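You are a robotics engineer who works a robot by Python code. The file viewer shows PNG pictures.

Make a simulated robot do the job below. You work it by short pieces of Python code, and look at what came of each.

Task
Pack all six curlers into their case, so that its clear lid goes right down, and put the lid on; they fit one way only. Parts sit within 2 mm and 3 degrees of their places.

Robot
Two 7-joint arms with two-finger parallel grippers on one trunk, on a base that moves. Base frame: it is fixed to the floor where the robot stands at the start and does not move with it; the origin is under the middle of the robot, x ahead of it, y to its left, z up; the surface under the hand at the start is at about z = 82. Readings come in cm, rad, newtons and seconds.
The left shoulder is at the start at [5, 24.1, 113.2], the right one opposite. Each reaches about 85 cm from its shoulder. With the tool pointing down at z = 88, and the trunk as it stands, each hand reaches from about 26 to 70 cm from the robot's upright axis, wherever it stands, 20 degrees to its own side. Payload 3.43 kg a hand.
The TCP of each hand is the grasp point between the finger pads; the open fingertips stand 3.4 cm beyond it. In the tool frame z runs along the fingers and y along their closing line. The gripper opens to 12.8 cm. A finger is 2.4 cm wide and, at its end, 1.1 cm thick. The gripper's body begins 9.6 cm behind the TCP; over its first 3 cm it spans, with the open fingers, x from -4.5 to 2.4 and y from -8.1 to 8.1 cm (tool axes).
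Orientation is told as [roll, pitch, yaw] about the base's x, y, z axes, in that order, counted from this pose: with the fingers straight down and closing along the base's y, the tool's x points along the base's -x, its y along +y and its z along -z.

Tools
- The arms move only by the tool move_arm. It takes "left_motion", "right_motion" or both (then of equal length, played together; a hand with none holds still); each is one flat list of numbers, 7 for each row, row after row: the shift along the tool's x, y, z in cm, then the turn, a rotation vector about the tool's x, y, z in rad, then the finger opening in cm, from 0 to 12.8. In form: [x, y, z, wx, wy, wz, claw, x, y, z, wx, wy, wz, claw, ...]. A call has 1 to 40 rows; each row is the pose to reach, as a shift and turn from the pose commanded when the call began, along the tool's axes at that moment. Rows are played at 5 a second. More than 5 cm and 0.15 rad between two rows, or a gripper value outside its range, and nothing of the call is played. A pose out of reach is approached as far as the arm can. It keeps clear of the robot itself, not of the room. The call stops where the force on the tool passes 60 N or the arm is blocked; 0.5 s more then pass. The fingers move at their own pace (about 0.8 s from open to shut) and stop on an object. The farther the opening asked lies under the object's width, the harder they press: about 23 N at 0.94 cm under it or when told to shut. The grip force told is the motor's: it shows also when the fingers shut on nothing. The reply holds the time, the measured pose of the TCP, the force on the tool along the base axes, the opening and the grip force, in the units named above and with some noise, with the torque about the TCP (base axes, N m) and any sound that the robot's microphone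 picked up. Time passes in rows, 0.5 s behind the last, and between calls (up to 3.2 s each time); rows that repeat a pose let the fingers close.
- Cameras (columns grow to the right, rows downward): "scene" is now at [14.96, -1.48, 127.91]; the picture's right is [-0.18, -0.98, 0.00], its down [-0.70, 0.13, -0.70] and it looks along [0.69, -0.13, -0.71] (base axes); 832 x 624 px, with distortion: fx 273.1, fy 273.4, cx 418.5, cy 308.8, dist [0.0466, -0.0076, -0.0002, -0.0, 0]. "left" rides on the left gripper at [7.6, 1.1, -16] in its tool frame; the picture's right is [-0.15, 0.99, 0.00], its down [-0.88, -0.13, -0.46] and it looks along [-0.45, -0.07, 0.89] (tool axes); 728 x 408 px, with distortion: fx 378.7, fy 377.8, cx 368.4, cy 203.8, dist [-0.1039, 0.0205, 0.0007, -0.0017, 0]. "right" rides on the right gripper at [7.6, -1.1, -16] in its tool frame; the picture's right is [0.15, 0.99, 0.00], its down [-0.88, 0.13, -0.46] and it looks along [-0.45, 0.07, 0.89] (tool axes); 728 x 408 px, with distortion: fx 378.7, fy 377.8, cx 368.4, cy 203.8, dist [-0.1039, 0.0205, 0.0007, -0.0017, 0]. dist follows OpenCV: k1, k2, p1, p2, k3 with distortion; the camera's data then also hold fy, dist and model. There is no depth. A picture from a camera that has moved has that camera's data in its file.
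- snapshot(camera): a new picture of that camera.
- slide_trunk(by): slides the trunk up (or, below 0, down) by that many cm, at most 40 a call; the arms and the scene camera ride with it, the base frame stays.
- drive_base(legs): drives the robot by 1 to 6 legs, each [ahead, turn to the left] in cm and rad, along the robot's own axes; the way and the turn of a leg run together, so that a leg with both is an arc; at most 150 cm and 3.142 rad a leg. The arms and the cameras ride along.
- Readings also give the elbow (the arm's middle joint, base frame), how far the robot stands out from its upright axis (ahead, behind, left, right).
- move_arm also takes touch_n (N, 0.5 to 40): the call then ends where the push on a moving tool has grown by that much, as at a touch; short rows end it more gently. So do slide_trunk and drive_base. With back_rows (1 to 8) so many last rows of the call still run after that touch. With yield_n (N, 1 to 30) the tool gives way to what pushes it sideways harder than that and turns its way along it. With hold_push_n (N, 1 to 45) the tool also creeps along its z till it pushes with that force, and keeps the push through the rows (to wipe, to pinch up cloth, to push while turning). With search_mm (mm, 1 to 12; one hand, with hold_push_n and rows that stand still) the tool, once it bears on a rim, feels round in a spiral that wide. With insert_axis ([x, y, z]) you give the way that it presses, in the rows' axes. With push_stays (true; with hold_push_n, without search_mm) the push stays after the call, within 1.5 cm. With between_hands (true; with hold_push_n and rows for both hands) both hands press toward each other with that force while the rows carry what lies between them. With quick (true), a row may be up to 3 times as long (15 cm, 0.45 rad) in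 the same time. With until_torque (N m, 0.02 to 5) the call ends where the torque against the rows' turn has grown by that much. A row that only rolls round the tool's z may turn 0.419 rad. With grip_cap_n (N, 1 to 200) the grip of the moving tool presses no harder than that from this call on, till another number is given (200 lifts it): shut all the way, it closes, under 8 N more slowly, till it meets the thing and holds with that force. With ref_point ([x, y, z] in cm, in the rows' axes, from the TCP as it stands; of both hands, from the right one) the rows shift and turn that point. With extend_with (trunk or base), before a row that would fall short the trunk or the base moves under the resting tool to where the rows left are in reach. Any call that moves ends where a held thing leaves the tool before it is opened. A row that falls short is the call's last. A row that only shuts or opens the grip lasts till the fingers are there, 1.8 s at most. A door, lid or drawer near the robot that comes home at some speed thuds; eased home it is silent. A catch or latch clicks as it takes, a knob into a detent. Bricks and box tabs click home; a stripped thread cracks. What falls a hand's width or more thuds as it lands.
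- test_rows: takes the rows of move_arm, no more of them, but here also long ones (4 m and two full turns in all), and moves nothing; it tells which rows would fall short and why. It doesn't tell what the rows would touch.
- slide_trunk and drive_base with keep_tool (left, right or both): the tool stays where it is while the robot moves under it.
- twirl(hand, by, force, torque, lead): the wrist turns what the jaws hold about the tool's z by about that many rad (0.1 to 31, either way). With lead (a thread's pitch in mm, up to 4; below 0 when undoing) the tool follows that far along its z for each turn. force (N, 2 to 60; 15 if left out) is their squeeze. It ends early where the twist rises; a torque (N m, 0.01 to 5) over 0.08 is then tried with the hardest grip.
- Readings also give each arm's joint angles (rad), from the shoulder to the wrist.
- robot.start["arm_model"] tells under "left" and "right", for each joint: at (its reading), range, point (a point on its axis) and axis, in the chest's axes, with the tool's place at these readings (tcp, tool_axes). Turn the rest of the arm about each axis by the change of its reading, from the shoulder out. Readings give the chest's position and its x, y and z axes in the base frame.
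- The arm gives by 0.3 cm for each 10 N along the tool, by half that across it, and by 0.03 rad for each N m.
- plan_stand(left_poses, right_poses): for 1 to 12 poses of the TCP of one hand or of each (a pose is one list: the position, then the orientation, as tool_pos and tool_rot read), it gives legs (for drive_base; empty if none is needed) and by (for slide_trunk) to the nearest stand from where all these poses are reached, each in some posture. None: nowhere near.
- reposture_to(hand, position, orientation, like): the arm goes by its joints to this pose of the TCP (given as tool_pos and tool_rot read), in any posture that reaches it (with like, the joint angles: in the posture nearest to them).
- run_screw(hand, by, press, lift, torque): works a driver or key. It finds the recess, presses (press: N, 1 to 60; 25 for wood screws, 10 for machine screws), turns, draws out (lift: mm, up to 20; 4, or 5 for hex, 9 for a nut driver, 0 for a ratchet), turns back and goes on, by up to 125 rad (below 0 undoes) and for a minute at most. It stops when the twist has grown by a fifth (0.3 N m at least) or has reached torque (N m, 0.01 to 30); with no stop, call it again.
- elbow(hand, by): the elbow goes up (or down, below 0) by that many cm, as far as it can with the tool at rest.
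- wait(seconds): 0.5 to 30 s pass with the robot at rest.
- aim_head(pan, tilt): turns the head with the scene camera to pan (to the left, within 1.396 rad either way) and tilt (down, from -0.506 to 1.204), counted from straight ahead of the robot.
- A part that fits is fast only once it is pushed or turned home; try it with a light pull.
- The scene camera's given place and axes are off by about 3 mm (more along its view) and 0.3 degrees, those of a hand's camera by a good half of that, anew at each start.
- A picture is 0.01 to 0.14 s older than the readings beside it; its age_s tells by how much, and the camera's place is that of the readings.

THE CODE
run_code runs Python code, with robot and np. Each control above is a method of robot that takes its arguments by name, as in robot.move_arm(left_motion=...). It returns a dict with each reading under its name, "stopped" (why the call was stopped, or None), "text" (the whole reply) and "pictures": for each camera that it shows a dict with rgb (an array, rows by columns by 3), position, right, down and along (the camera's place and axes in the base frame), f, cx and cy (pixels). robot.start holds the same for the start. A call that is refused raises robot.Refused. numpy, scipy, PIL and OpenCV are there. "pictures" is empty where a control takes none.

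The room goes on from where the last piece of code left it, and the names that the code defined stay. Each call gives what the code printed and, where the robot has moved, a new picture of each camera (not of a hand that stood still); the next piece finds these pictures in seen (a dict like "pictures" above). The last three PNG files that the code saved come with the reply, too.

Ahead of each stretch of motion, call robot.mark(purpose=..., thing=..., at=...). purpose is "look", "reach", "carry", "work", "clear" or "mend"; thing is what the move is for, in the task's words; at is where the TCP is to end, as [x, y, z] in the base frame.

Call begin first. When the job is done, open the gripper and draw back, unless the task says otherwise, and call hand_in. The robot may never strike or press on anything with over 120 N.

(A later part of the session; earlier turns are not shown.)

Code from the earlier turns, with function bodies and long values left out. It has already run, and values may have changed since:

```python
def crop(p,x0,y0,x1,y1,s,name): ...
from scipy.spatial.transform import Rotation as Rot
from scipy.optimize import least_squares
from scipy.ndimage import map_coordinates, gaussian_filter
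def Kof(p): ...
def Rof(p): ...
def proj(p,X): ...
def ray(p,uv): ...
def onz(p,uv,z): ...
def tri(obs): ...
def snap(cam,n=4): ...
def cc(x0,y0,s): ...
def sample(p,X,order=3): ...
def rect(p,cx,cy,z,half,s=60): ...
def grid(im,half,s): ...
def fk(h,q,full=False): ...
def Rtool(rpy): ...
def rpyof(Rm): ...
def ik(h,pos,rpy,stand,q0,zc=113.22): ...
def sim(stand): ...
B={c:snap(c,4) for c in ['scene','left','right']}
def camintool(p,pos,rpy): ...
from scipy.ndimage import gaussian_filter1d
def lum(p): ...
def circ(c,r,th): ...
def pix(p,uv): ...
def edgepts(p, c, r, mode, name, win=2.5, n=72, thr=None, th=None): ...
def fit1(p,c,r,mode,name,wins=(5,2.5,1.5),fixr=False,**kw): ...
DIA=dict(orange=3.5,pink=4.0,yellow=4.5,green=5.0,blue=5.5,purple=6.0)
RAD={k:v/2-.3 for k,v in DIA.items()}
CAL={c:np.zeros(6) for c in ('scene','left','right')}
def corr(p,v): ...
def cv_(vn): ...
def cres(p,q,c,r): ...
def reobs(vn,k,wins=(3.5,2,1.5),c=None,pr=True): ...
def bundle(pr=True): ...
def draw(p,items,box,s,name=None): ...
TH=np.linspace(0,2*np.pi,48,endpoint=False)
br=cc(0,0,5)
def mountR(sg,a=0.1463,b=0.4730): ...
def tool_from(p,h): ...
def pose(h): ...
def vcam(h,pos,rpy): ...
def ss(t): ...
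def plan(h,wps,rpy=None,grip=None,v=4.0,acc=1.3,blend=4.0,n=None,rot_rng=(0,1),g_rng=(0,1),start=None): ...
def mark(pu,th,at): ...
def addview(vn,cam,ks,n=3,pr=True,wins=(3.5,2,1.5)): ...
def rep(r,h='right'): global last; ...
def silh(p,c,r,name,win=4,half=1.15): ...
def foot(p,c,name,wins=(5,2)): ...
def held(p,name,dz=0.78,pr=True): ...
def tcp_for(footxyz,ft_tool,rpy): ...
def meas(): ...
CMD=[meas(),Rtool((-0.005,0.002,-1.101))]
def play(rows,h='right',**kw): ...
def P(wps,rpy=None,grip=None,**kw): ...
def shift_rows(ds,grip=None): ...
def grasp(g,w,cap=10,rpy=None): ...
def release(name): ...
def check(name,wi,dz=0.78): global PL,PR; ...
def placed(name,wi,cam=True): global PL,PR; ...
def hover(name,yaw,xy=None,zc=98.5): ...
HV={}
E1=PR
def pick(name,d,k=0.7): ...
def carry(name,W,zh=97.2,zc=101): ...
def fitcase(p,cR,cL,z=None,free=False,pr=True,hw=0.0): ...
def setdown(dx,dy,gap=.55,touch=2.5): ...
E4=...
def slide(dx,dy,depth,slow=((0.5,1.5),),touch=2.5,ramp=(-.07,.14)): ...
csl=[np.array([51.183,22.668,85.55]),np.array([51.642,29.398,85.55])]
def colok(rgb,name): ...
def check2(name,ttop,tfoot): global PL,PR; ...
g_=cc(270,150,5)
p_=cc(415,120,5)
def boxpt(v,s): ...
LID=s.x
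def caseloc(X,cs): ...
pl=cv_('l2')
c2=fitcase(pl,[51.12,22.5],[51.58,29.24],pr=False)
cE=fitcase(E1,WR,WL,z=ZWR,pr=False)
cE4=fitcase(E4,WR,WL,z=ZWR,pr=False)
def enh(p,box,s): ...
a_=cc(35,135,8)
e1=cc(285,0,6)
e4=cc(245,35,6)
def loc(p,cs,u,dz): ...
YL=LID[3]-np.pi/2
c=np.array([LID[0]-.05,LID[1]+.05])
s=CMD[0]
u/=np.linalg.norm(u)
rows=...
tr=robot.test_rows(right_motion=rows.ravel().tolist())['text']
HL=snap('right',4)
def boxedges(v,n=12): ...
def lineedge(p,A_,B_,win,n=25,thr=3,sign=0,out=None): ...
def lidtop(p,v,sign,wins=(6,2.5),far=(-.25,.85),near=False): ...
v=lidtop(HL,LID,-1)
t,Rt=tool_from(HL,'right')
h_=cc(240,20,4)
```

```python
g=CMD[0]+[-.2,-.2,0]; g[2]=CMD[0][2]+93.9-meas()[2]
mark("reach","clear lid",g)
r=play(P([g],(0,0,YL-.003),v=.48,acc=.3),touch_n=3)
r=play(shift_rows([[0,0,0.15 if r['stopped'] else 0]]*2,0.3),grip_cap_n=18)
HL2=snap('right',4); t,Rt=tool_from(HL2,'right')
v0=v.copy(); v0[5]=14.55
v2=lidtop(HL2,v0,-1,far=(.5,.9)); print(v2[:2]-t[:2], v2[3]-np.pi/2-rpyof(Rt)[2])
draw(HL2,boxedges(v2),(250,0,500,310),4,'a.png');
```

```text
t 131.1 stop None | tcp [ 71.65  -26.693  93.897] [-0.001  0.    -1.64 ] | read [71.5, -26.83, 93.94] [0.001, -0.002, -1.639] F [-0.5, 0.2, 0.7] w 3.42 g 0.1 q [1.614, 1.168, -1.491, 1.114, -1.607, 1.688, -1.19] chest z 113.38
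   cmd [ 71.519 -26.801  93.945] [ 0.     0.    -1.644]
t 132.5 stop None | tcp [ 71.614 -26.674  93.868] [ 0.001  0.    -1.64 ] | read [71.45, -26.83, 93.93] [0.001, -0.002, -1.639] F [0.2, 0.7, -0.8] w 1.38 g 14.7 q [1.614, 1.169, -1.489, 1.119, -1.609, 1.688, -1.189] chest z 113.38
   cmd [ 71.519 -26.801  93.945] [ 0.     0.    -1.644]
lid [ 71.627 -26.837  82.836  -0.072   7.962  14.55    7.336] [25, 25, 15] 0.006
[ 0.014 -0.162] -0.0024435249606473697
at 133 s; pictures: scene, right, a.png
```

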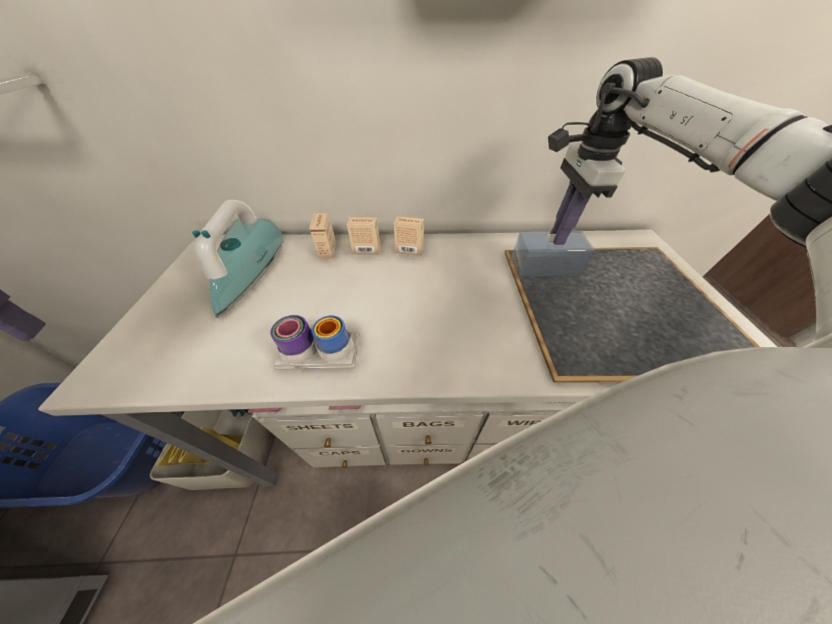

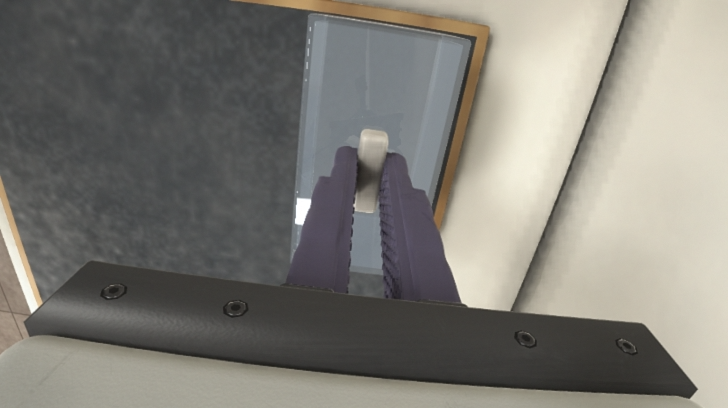

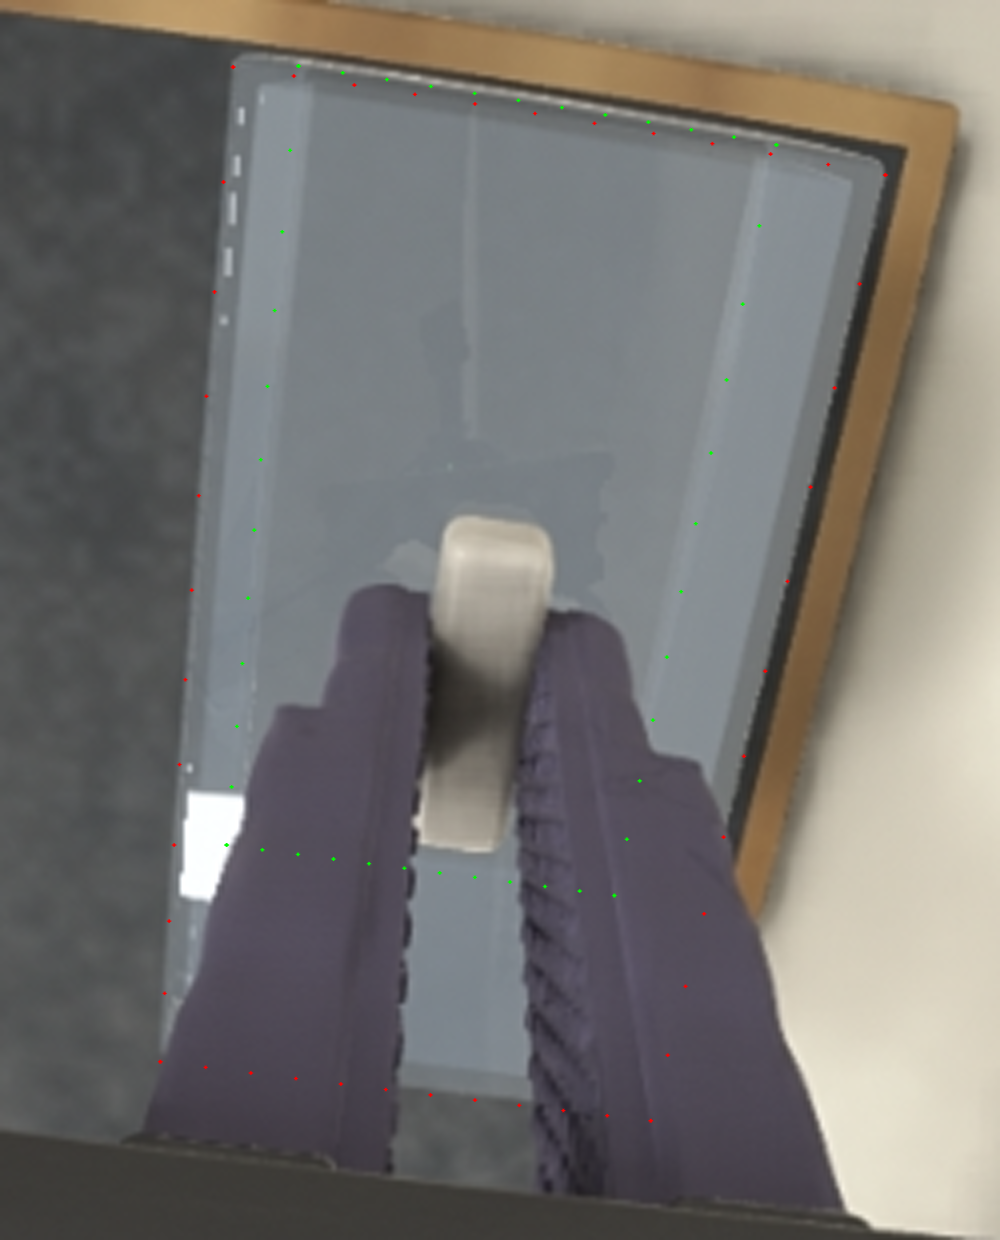

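```python
s=CMD[0]; W=[51.5,26.0]; mark("carry","clear lid",[W[0],W[1],93.5])
rows=P([[s[0],s[1],104.5],[W[0],W[1],104.5],[W[0],W[1],101.5]],(0,0,-1.642),None,v=3.6,acc=1.0,blend=[(7,10),(8,2.8)],rot_rng=(.1,.85))
tr=robot.test_rows(right_motion=rows.ravel().tolist())['text']; print(tr); assert tr.startswith('every row')
r=play(rows)
PR=snap('right',4); PL=corr(snap('left',4),CAL['left']); PS=corr(snap('scene',4),CAL['scene'])
crop(PR,250,0,500,310,4,'a.png'); crop(PL,0,120,220,330,5,'b.png'); crop(PS,250,280,380,380,9,'c.png')
```

```text
every row is in reach
t 137.3 stop None | tcp [ 51.571  26.054 101.407] [-0.001 -0.001 -1.641] | read [51.54, 26.13, 101.45] [0.001, -0.002, -1.639] F [0.6, 0.2, -1.1] w 1.38 g 14.6 q [1.799, 0.106, -1.522, 1.253, -1.377, 1.71, 0.03] chest z 113.43
   cmd [ 51.5  26.  101.5] [ 0.     0.    -1.642]
at 137 s; pictures: scene, right, a.png, b.png, c.png
```

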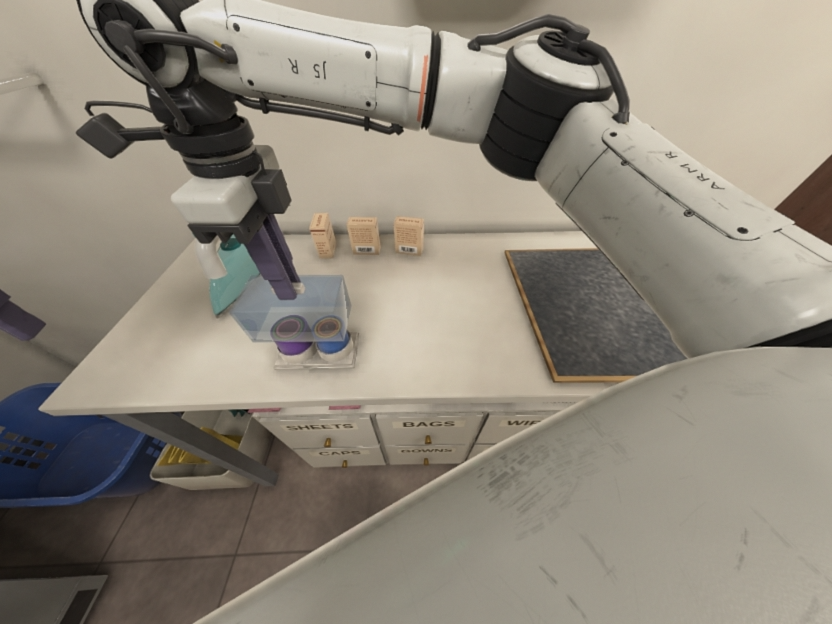

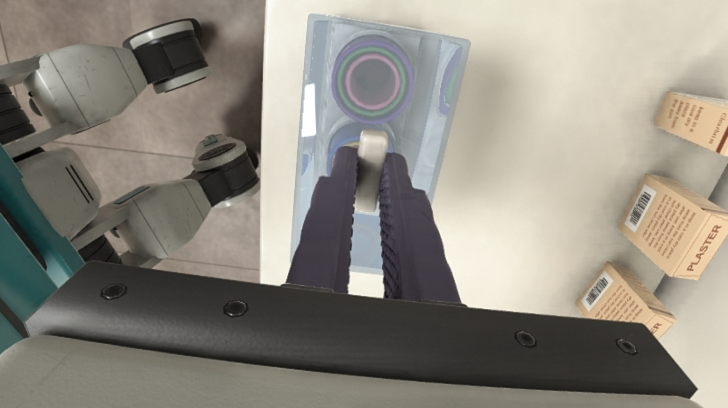

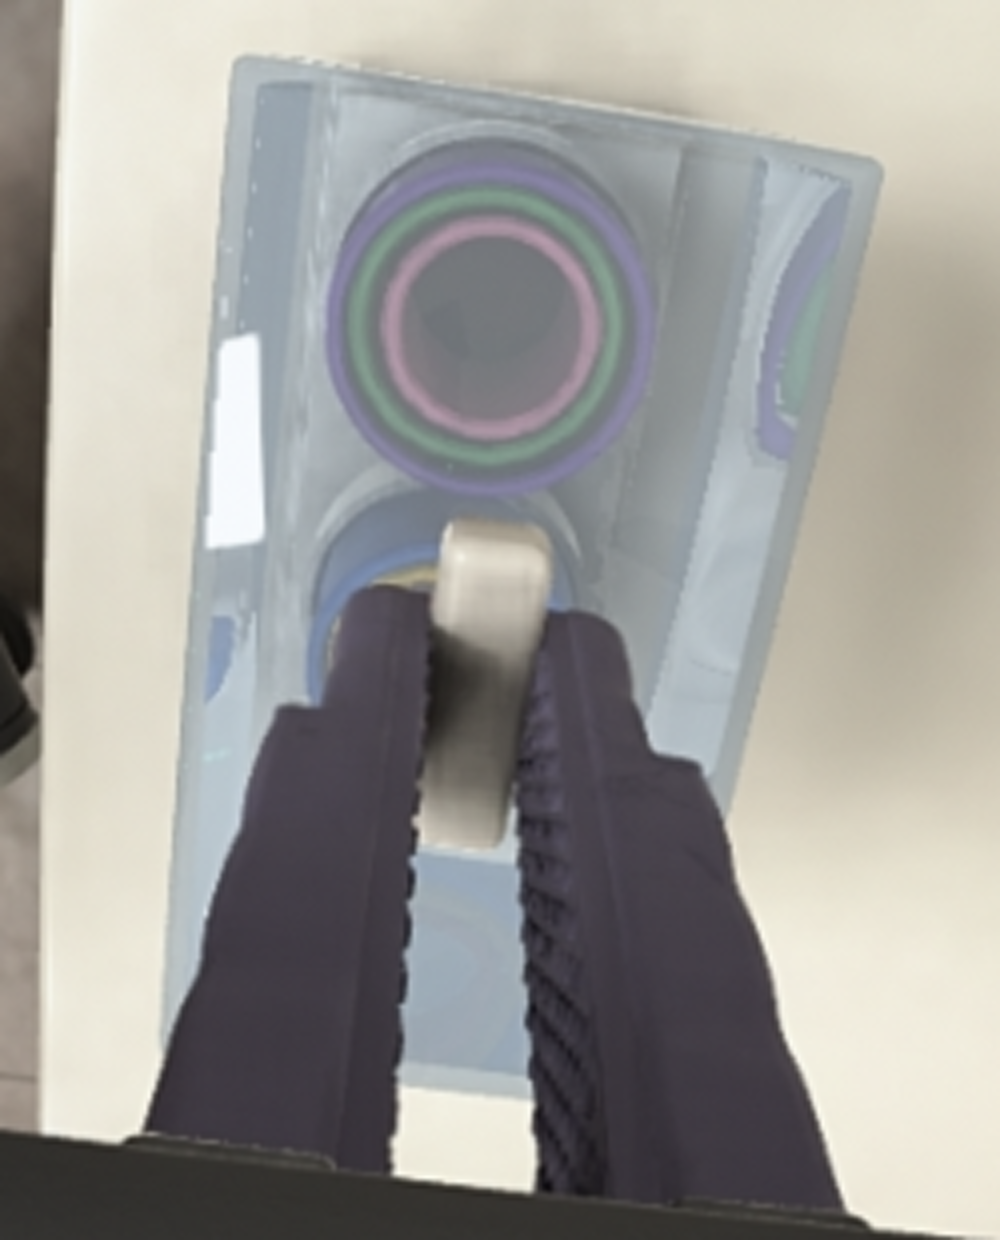

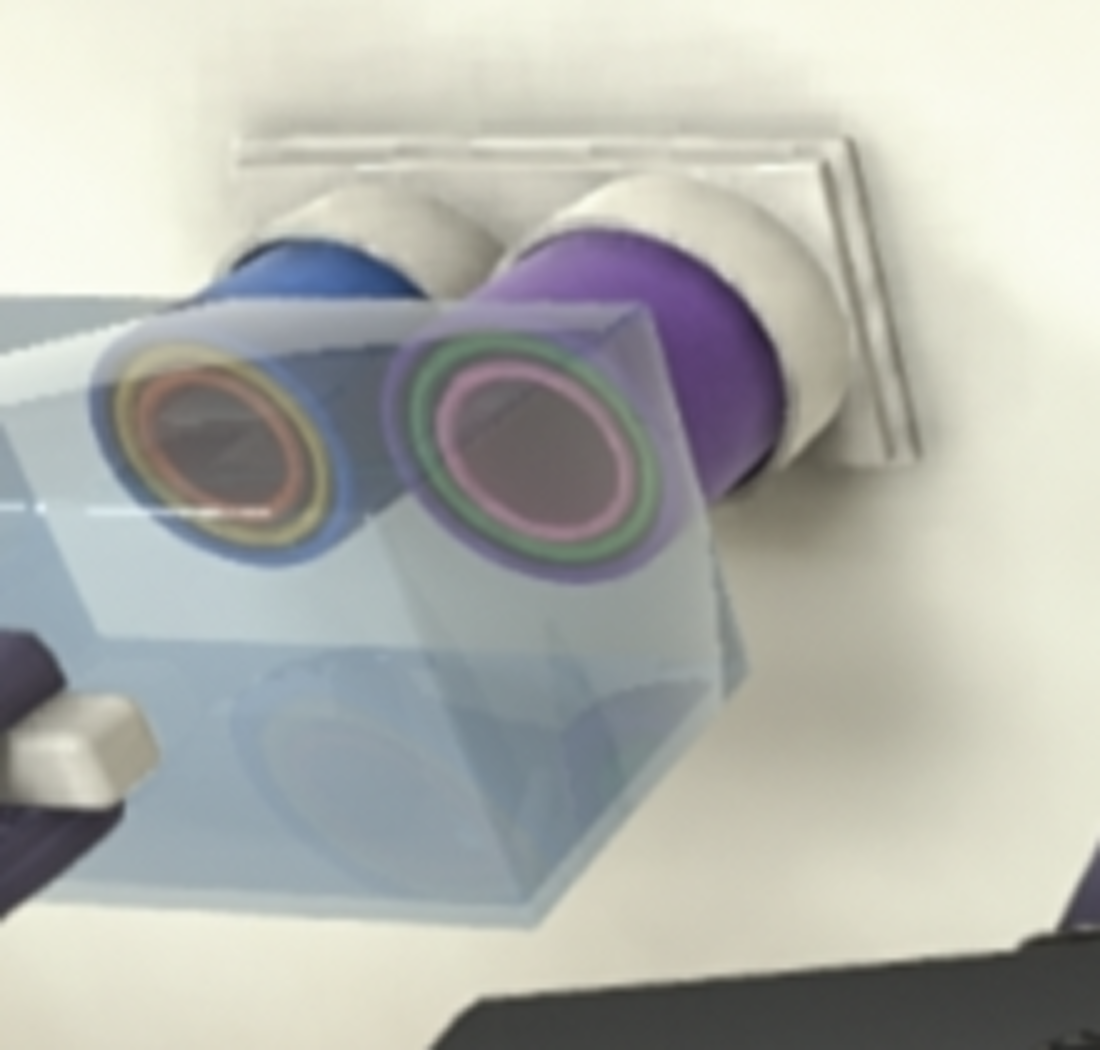

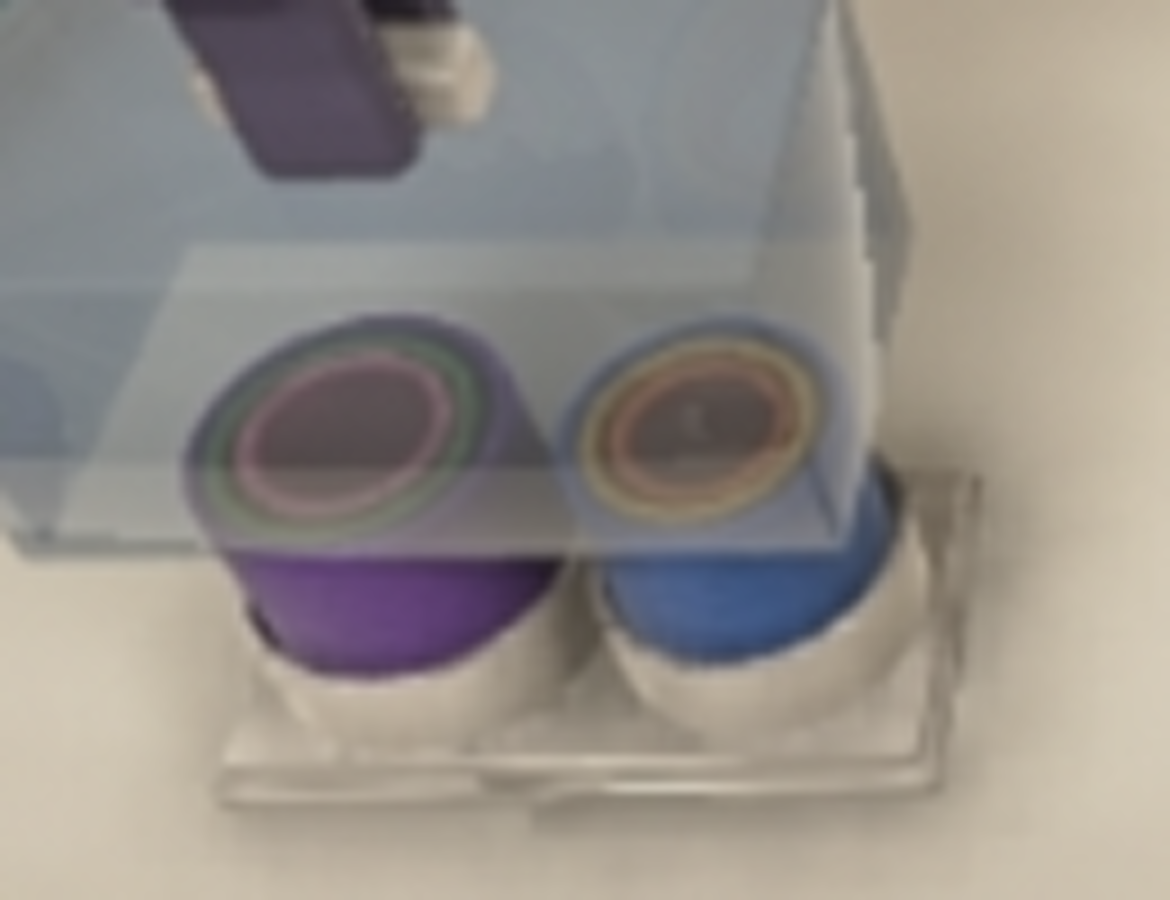

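```python
CO=(csl[0]+csl[1])/2+.09*np.array([np.cos(1.5),np.sin(1.5),0])-[0,0,3.05]; CA=1.5-np.pi/2
REF={'pink':csl[1]+[.02,.025,3.75],'orange':csl[0]+[0,.01,3.75]}
def register(p,names):
    d=[]
    for nm in names:
        best=None
        for dx in (-.25,0,.25):
            for dy in (-.25,0,.25):
                c=REF[nm]+[dx,dy,0]; col=pix(p,proj(p,circ(c,DIA[nm]/2-.17,TH))); sc=np.mean(col[:,0]-col[:,1])
                if best is None or sc>best[0]: best=(sc,c)
        f=fit1(p,best[1],RAD[nm],'in',None,wins=(2.2,1.8,1.2),thr=2.5)
        d.append(REF[nm]-f['c']); print('  reg',nm,d[-1],round(f['r'],3),f['n'],round(f['rms'],3))
    q=dict(p); q['position']=p['position']+np.mean(d,0); return q
def lpt(v,s):
    s=np.atleast_2d(s); return CO+Rot.from_euler('z',CA).apply(v[:3]+Rot.from_rotvec(v[3:6]).apply(s*[v[6]/2,v[7]/2,v[8]]))
def seg_obs(p,v,a,b,win,n=20):
    Sg=np.linspace(a,b,n); u=proj(p,lpt(v,Sg)); t=proj(p,lpt(v,Sg+.01*(np.array(b)-a)))-u; t/=np.linalg.norm(t,axis=1,keepdims=True); nr=np.c_[t[:,1],-t[:,0]]
    s=np.arange(-win-2,win+2.01,.1); Pp=u[:,None]+s[None,:,None]*nr[:,None]; im=p['rgb'].astype(np.float32)
    G=np.sqrt(sum(gaussian_filter1d(map_coordinates(im[:,:,k],[Pp[...,1],Pp[...,0]],order=1,mode='nearest'),6,axis=1,order=1,mode='nearest')**2 for k in range(3)))*10
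    G=np.where(abs(s)<=win,G,-1); k=G.argmax(1); q=u+s[k][:,None]*nr; Hh,W=im.shape[:2]
    ok=(abs(s[k])<win-.15)&(G.max(1)>10)&(q[:,0]>3)&(q[:,1]>3)&(q[:,0]<W-4)&(q[:,1]<Hh-4)
    return Sg[ok],q[ok],nr[ok]
SEG={'R':[((-1,-.4,1),(-1,.9,1)),((1,-.1,1),(1,.9,1)),((-.9,1,1),(.9,1,1)),((.05,-1,1),(.4,-1,1))],
'L':[((-1,-.9,0),(-1,.9,0)),((-.9,1,0),(.9,1,0)),((1,-.3,1),(1,.9,1)),((1,1,.1),(1,1,.9)),((-1,-1,.1),(-1,-1,.9))],
'S':[((-1,-.9,0),(-1,.9,0)),((-.9,-1,0),(.9,-1,0)),((1,-.9,1),(1,-.1,1)),((-.9,1,1),(.7,1,1)),((-1,1,.1),(-1,1,.9)),((1,-1,.1),(1,-1,.9))]}
def lidfit(v,new=True,dims=(7.95,14.55,7.3),dw=5):
    global PR,PL,PS
    if new: PR=snap('right',4); PL=corr(snap('left',4),CAL['left']); PS=corr(snap('scene',4),CAL['scene'])
    cams={'R':register(PR,['pink']),'L':register(PL,['pink','orange']),'S':register(PS,['pink','orange'])}
    v=np.array(v,float)
    for win in (4,2.5,1.5):
        E=[(k,cams[k])+seg_obs(cams[k],v,a,b,win*(.7 if k=='S' else 1)) for k in cams for a,b in SEG[k]]; E=[e for e in E if len(e[2])>2]
        res=lambda v:[((proj(p,lpt(v,Sg))-q)*nr).sum(1) for k,p,Sg,q,nr in E]
        v=least_squares(lambda v:np.r_[np.concatenate(res(v)),np.tile((v[6:]-dims)*dw,10)],v,loss='cauchy',f_scale=.4).x
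    print('lid in case frame: pos',v[:3],'rot',v[3:6].round(4),'dims',v[6:]); print([(e[0],len(r_),round(float(np.median(r_)),2)) for e,r_ in zip(E,res(v))])
    its=[(lpt(v,np.linspace((*a,z),(*b,z),14)),(255,0,0) if z else (0,160,0)) for z in (0,1) for a,b in (((-1,-1),(-1,1)),((-1,1),(1,1)),((1,1),(1,-1)),((1,-1),(-1,-1)))]
    draw(cams['R'],its,(250,0,500,310),3,'a.png'); draw(cams['L'],its,(0,120,220,320),5,'b.png'); draw(cams['S'],its,(220,265,380,380),7,'c.png')
    return v
vl=lidfit([0,0,101.43-11.08-82.4,0,0,0,7.95,14.55,7.3],new=False,dw=1)
```

```text
reg pink [0.059 0.189 0.   ] 1.645 59 0.011
  reg pink [0.012 0.005 0.   ] 1.642 70 0.023
  reg orange [-0.008  0.034  0.   ] 1.398 63 0.024
  reg pink [ 0.01  -0.023  0.   ] 1.613 71 0.022
  reg orange [0.045 0.002 0.   ] 1.361 72 0.032
lid in case frame: pos [0.217 0.088 8.018] rot [-0.01  -0.004 -0.004] dims [ 7.93  14.464  7.292]
[('R', 20, -0.04), ('R', 20, 0.09), ('R', 19, -0.33), ('R', 20, 0.0), ('L', 17, 0.07), ('L', 19, 0.02), ('L', 19, 0.1), ('L', 16, 0.52), ('S', 20, -0.06), ('S', 19, 0.13), ('S', 20, -0.37), ('S', 9, 0.26), ('S', 20, 0.32), ('S', 20, -0.13)]
at 137 s; pictures: a.png, b.png, c.png
```

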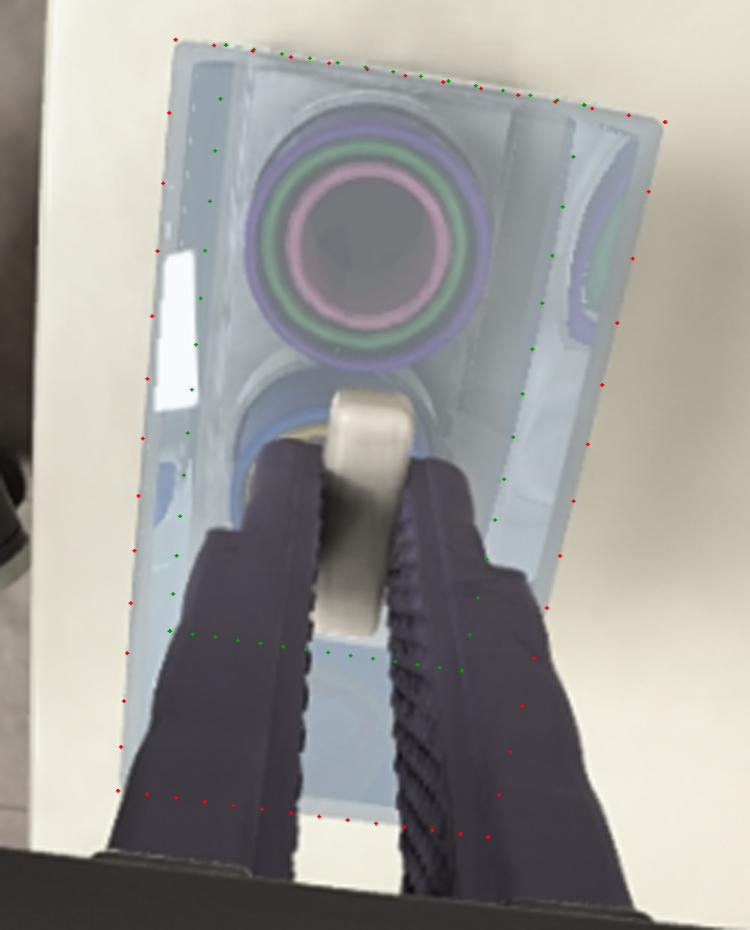

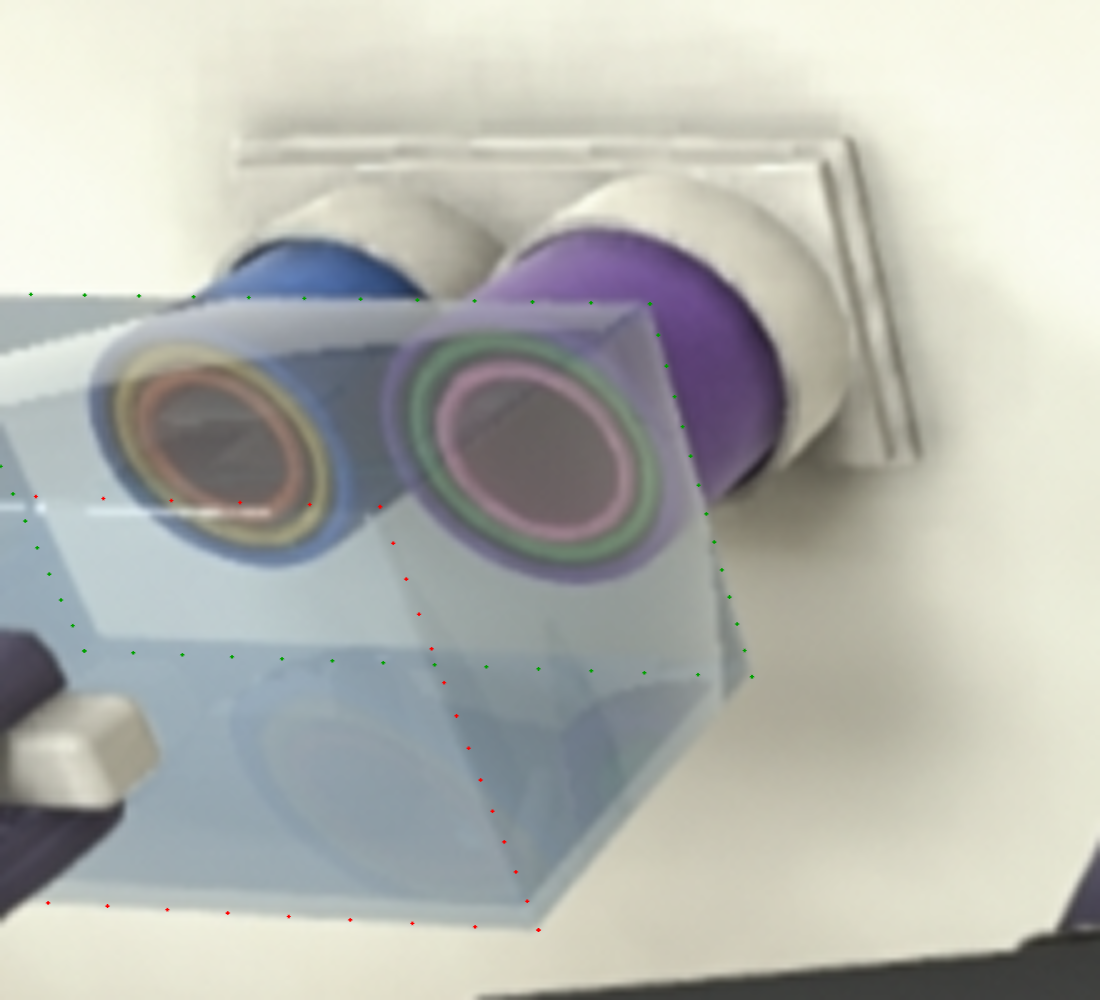

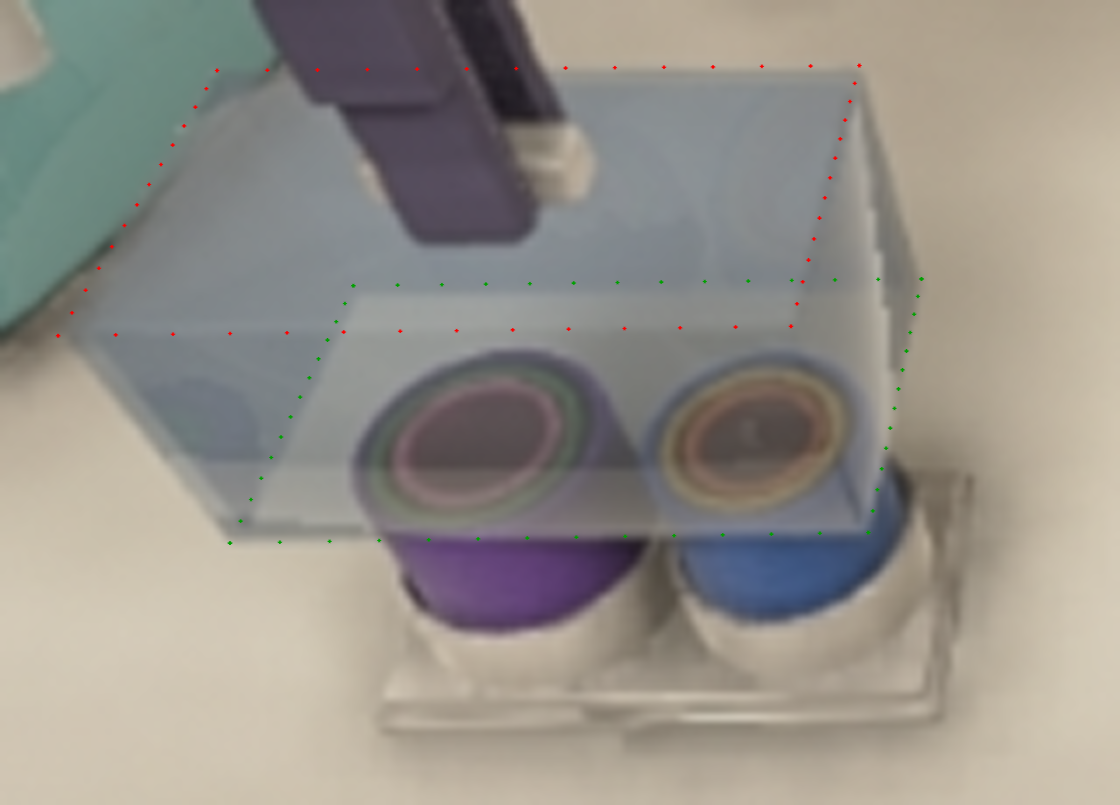

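```python
r=slide(-.19,-.03,4.4,slow=(),touch=3,ramp=(0,0))
vl[2]-=4.4; vl[:2]=0
vl=lidfit(vl,dims=(7.93,14.46,7.29),dw=2)
```

```text
t 139.9 stop None | tcp [51.525 26.104 97.004] [ 0.    -0.    -1.641] | read [51.36, 26.02, 97.02] [0.001, -0.002, -1.639] F [0.2, 0.0, -0.7] w 1.38 g 14.9 q [1.73, 0.126, -1.562, 1.311, -1.426, 1.639, 0.054] chest z 113.42
   cmd [51.31 25.97 97.1 ] [ 0.     0.    -1.642]
  reg pink [-0.096  0.061  0.   ] 1.642 55 0.009
  reg pink [0.008 0.003 0.   ] 1.643 65 0.022
  reg orange [-0.008  0.033  0.   ] 1.386 46 0.017
  reg pink [ 0.019 -0.016  0.   ] 1.606 66 0.023
  reg orange [0.055 0.006 0.   ] 1.363 69 0.032
lid in case frame: pos [0.03  0.019 3.598] rot [-0.008 -0.008 -0.001] dims [ 7.868 14.461  7.327]
[('R', 20, -0.02), ('R', 19, -0.17), ('R', 20, 0.0), ('L', 13, -0.19), ('L', 16, 0.04), ('L', 19, 0.17), ('L', 13, 0.22), ('L', 5, -0.36), ('S', 17, 0.25), ('S', 11, -0.18), ('S', 20, -0.17), ('S', 20, 0.12), ('S', 20, 0.34), ('S', 20, 0.04)]
at 140 s; pictures: scene, right, a.png, b.png, c.png
```

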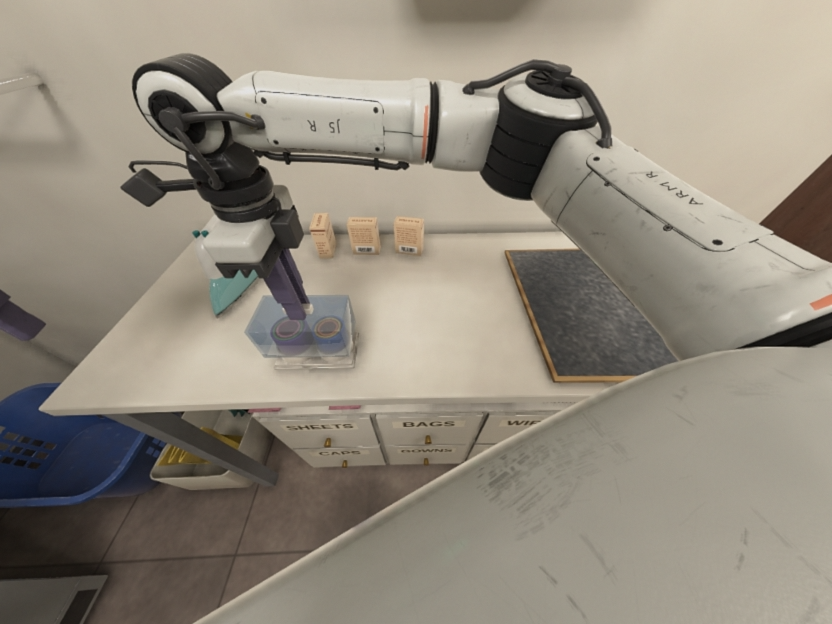

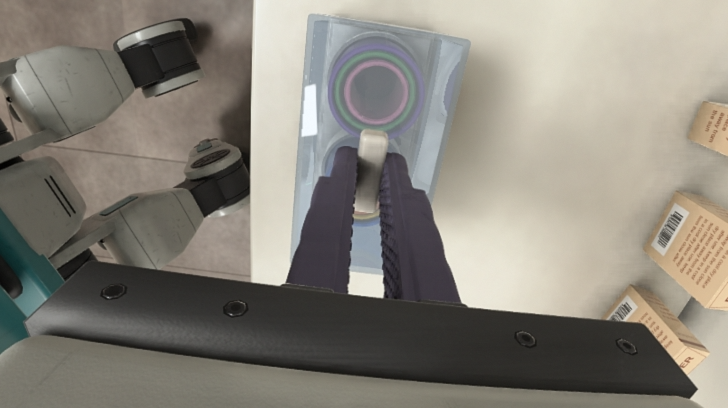

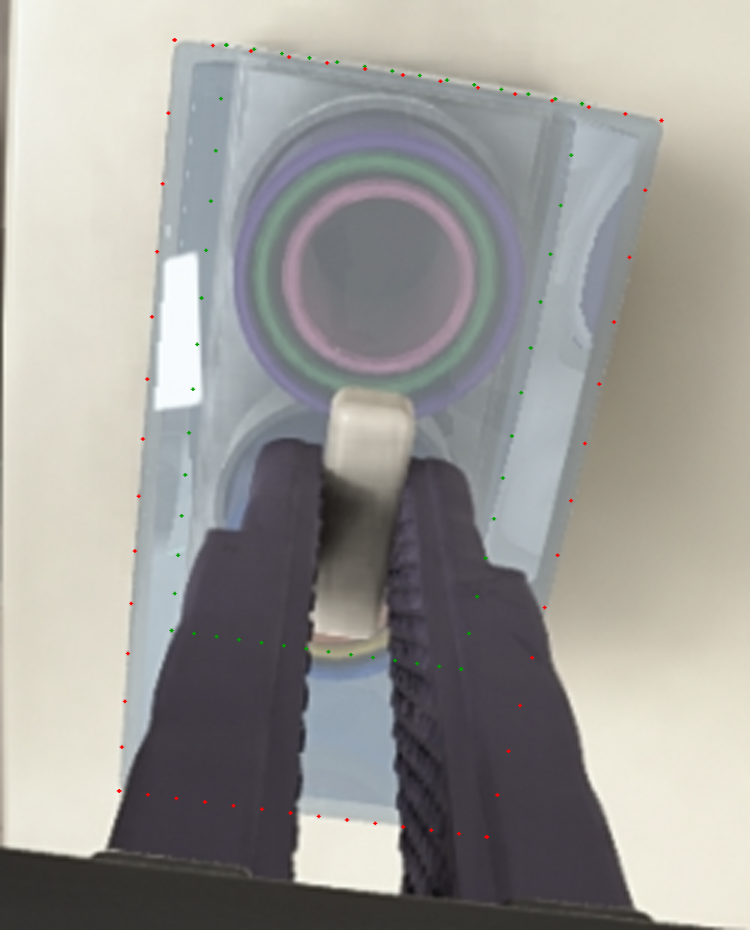

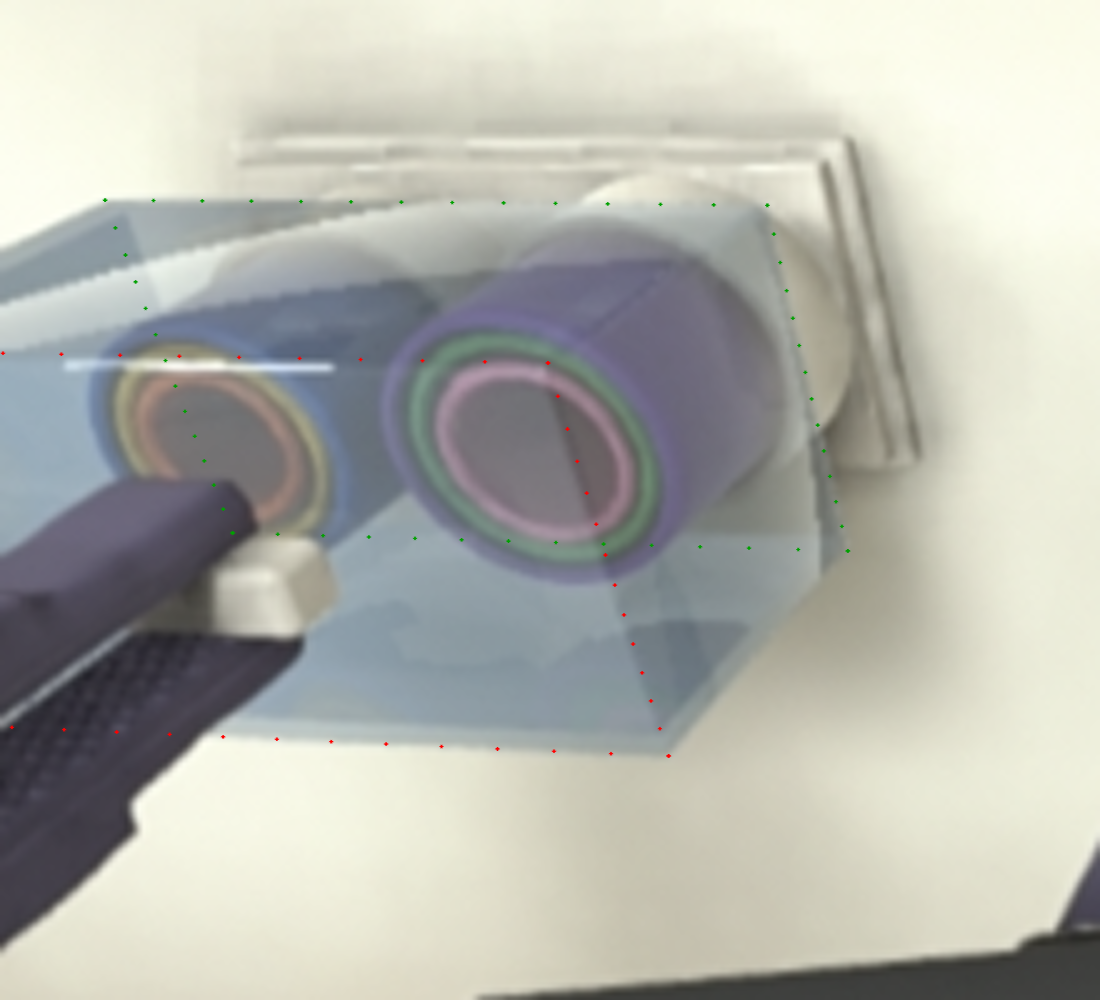

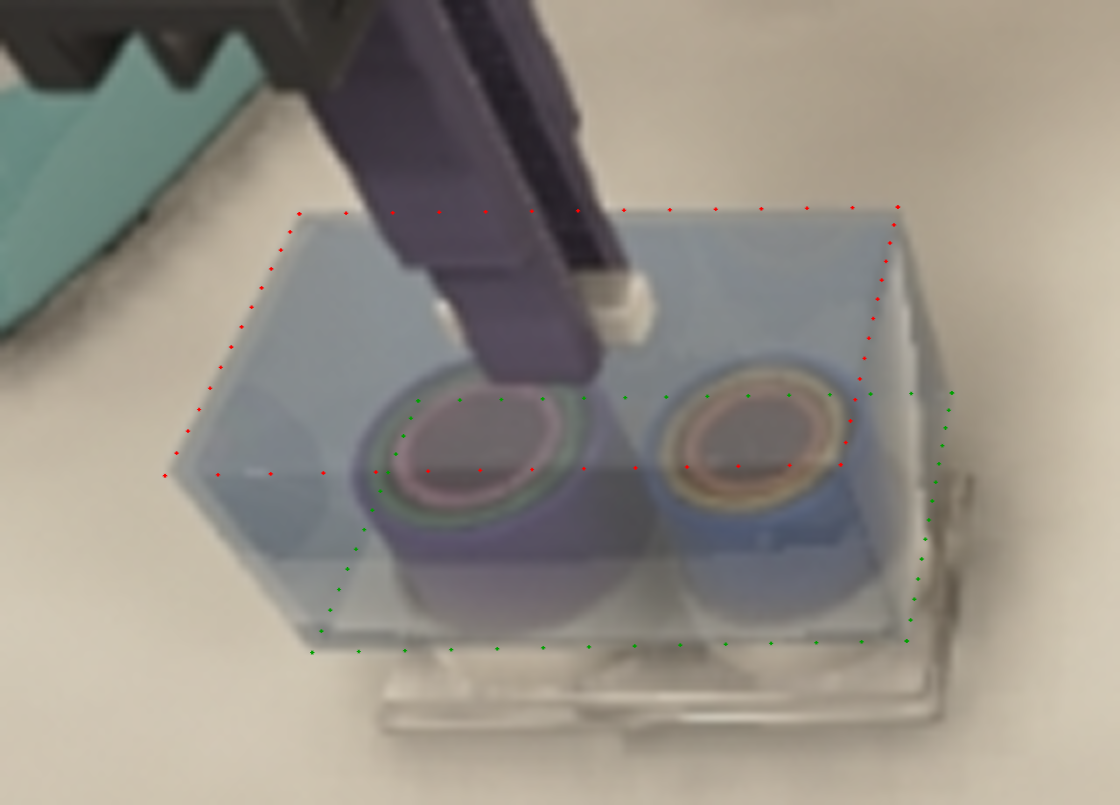

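```python
zs=[.25,.7,1.18,1.66,2.1,2.45,2.7,2.88,3.04,3.2,3.35,3.5,3.62,3.74,3.86,3.98,4.1]
r=play(shift_rows([[-.01,.02,-z] for z in zs]),touch_n=4)
vl[2]=3.6-(97.02-meas()[2])
vl=lidfit(vl,dims=(7.9,14.46,7.3),dw=2)
crop(PL,0,130,200,270,6,'c.png')
```

```text
t 142.5 stop stopped in row 11 (right hand): the force on the tool changed by as much as was asked; the commanded pose now lies on the row's line, as far along as the tool got | tcp [51.317 25.999 94.109] [-0.001 -0.003 -1.642] | read [51.33, 25.94, 94.01] [0.0, -0.001, -1.64] F [-0.1, 0.1, -1.2] w 1.38 g 14.3 q [1.684, 0.129, -1.592, 1.328, -1.461, 1.593, 0.063] chest z 113.42
  !! stopped in row 11 (right hand): the force on the tool changed by as much as was asked; the commanded pose now lies on the row's line, as far along as the tool got
   cmd [51.326 25.96  94.043] [ 0.     0.    -1.642]
  reg pink [0.058 0.196 0.   ] 1.642 47 0.008
  reg pink [ 0.014 -0.022  0.   ] 1.633 65 0.021
  reg orange [-0.18   0.073  0.   ] 1.573 32 0.023
  reg pink [ 0.028 -0.013  0.   ] 1.614 46 0.027
  reg orange [ 0.067 -0.005  0.   ] 1.377 72 0.033
lid in case frame: pos [-0.179 -0.053  0.675] rot [-0.021  0.01  -0.001] dims [ 7.821 14.441  7.326]
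[('R', 20, -0.01), ('R', 20, -0.1), ('R', 20, -0.01), ('L', 18, -0.45), ('L', 13, 0.27), ('L', 20, -0.01), ('L', 12, 0.09), ('L', 14, -0.23), ('S', 18, 0.04), ('S', 10, 0.03), ('S', 20, -0.06), ('S', 20, -0.06), ('S', 20, 0.56), ('S', 20, 0.18)]
at 143 s; pictures: scene, right, a.png, b.png, c.png
```

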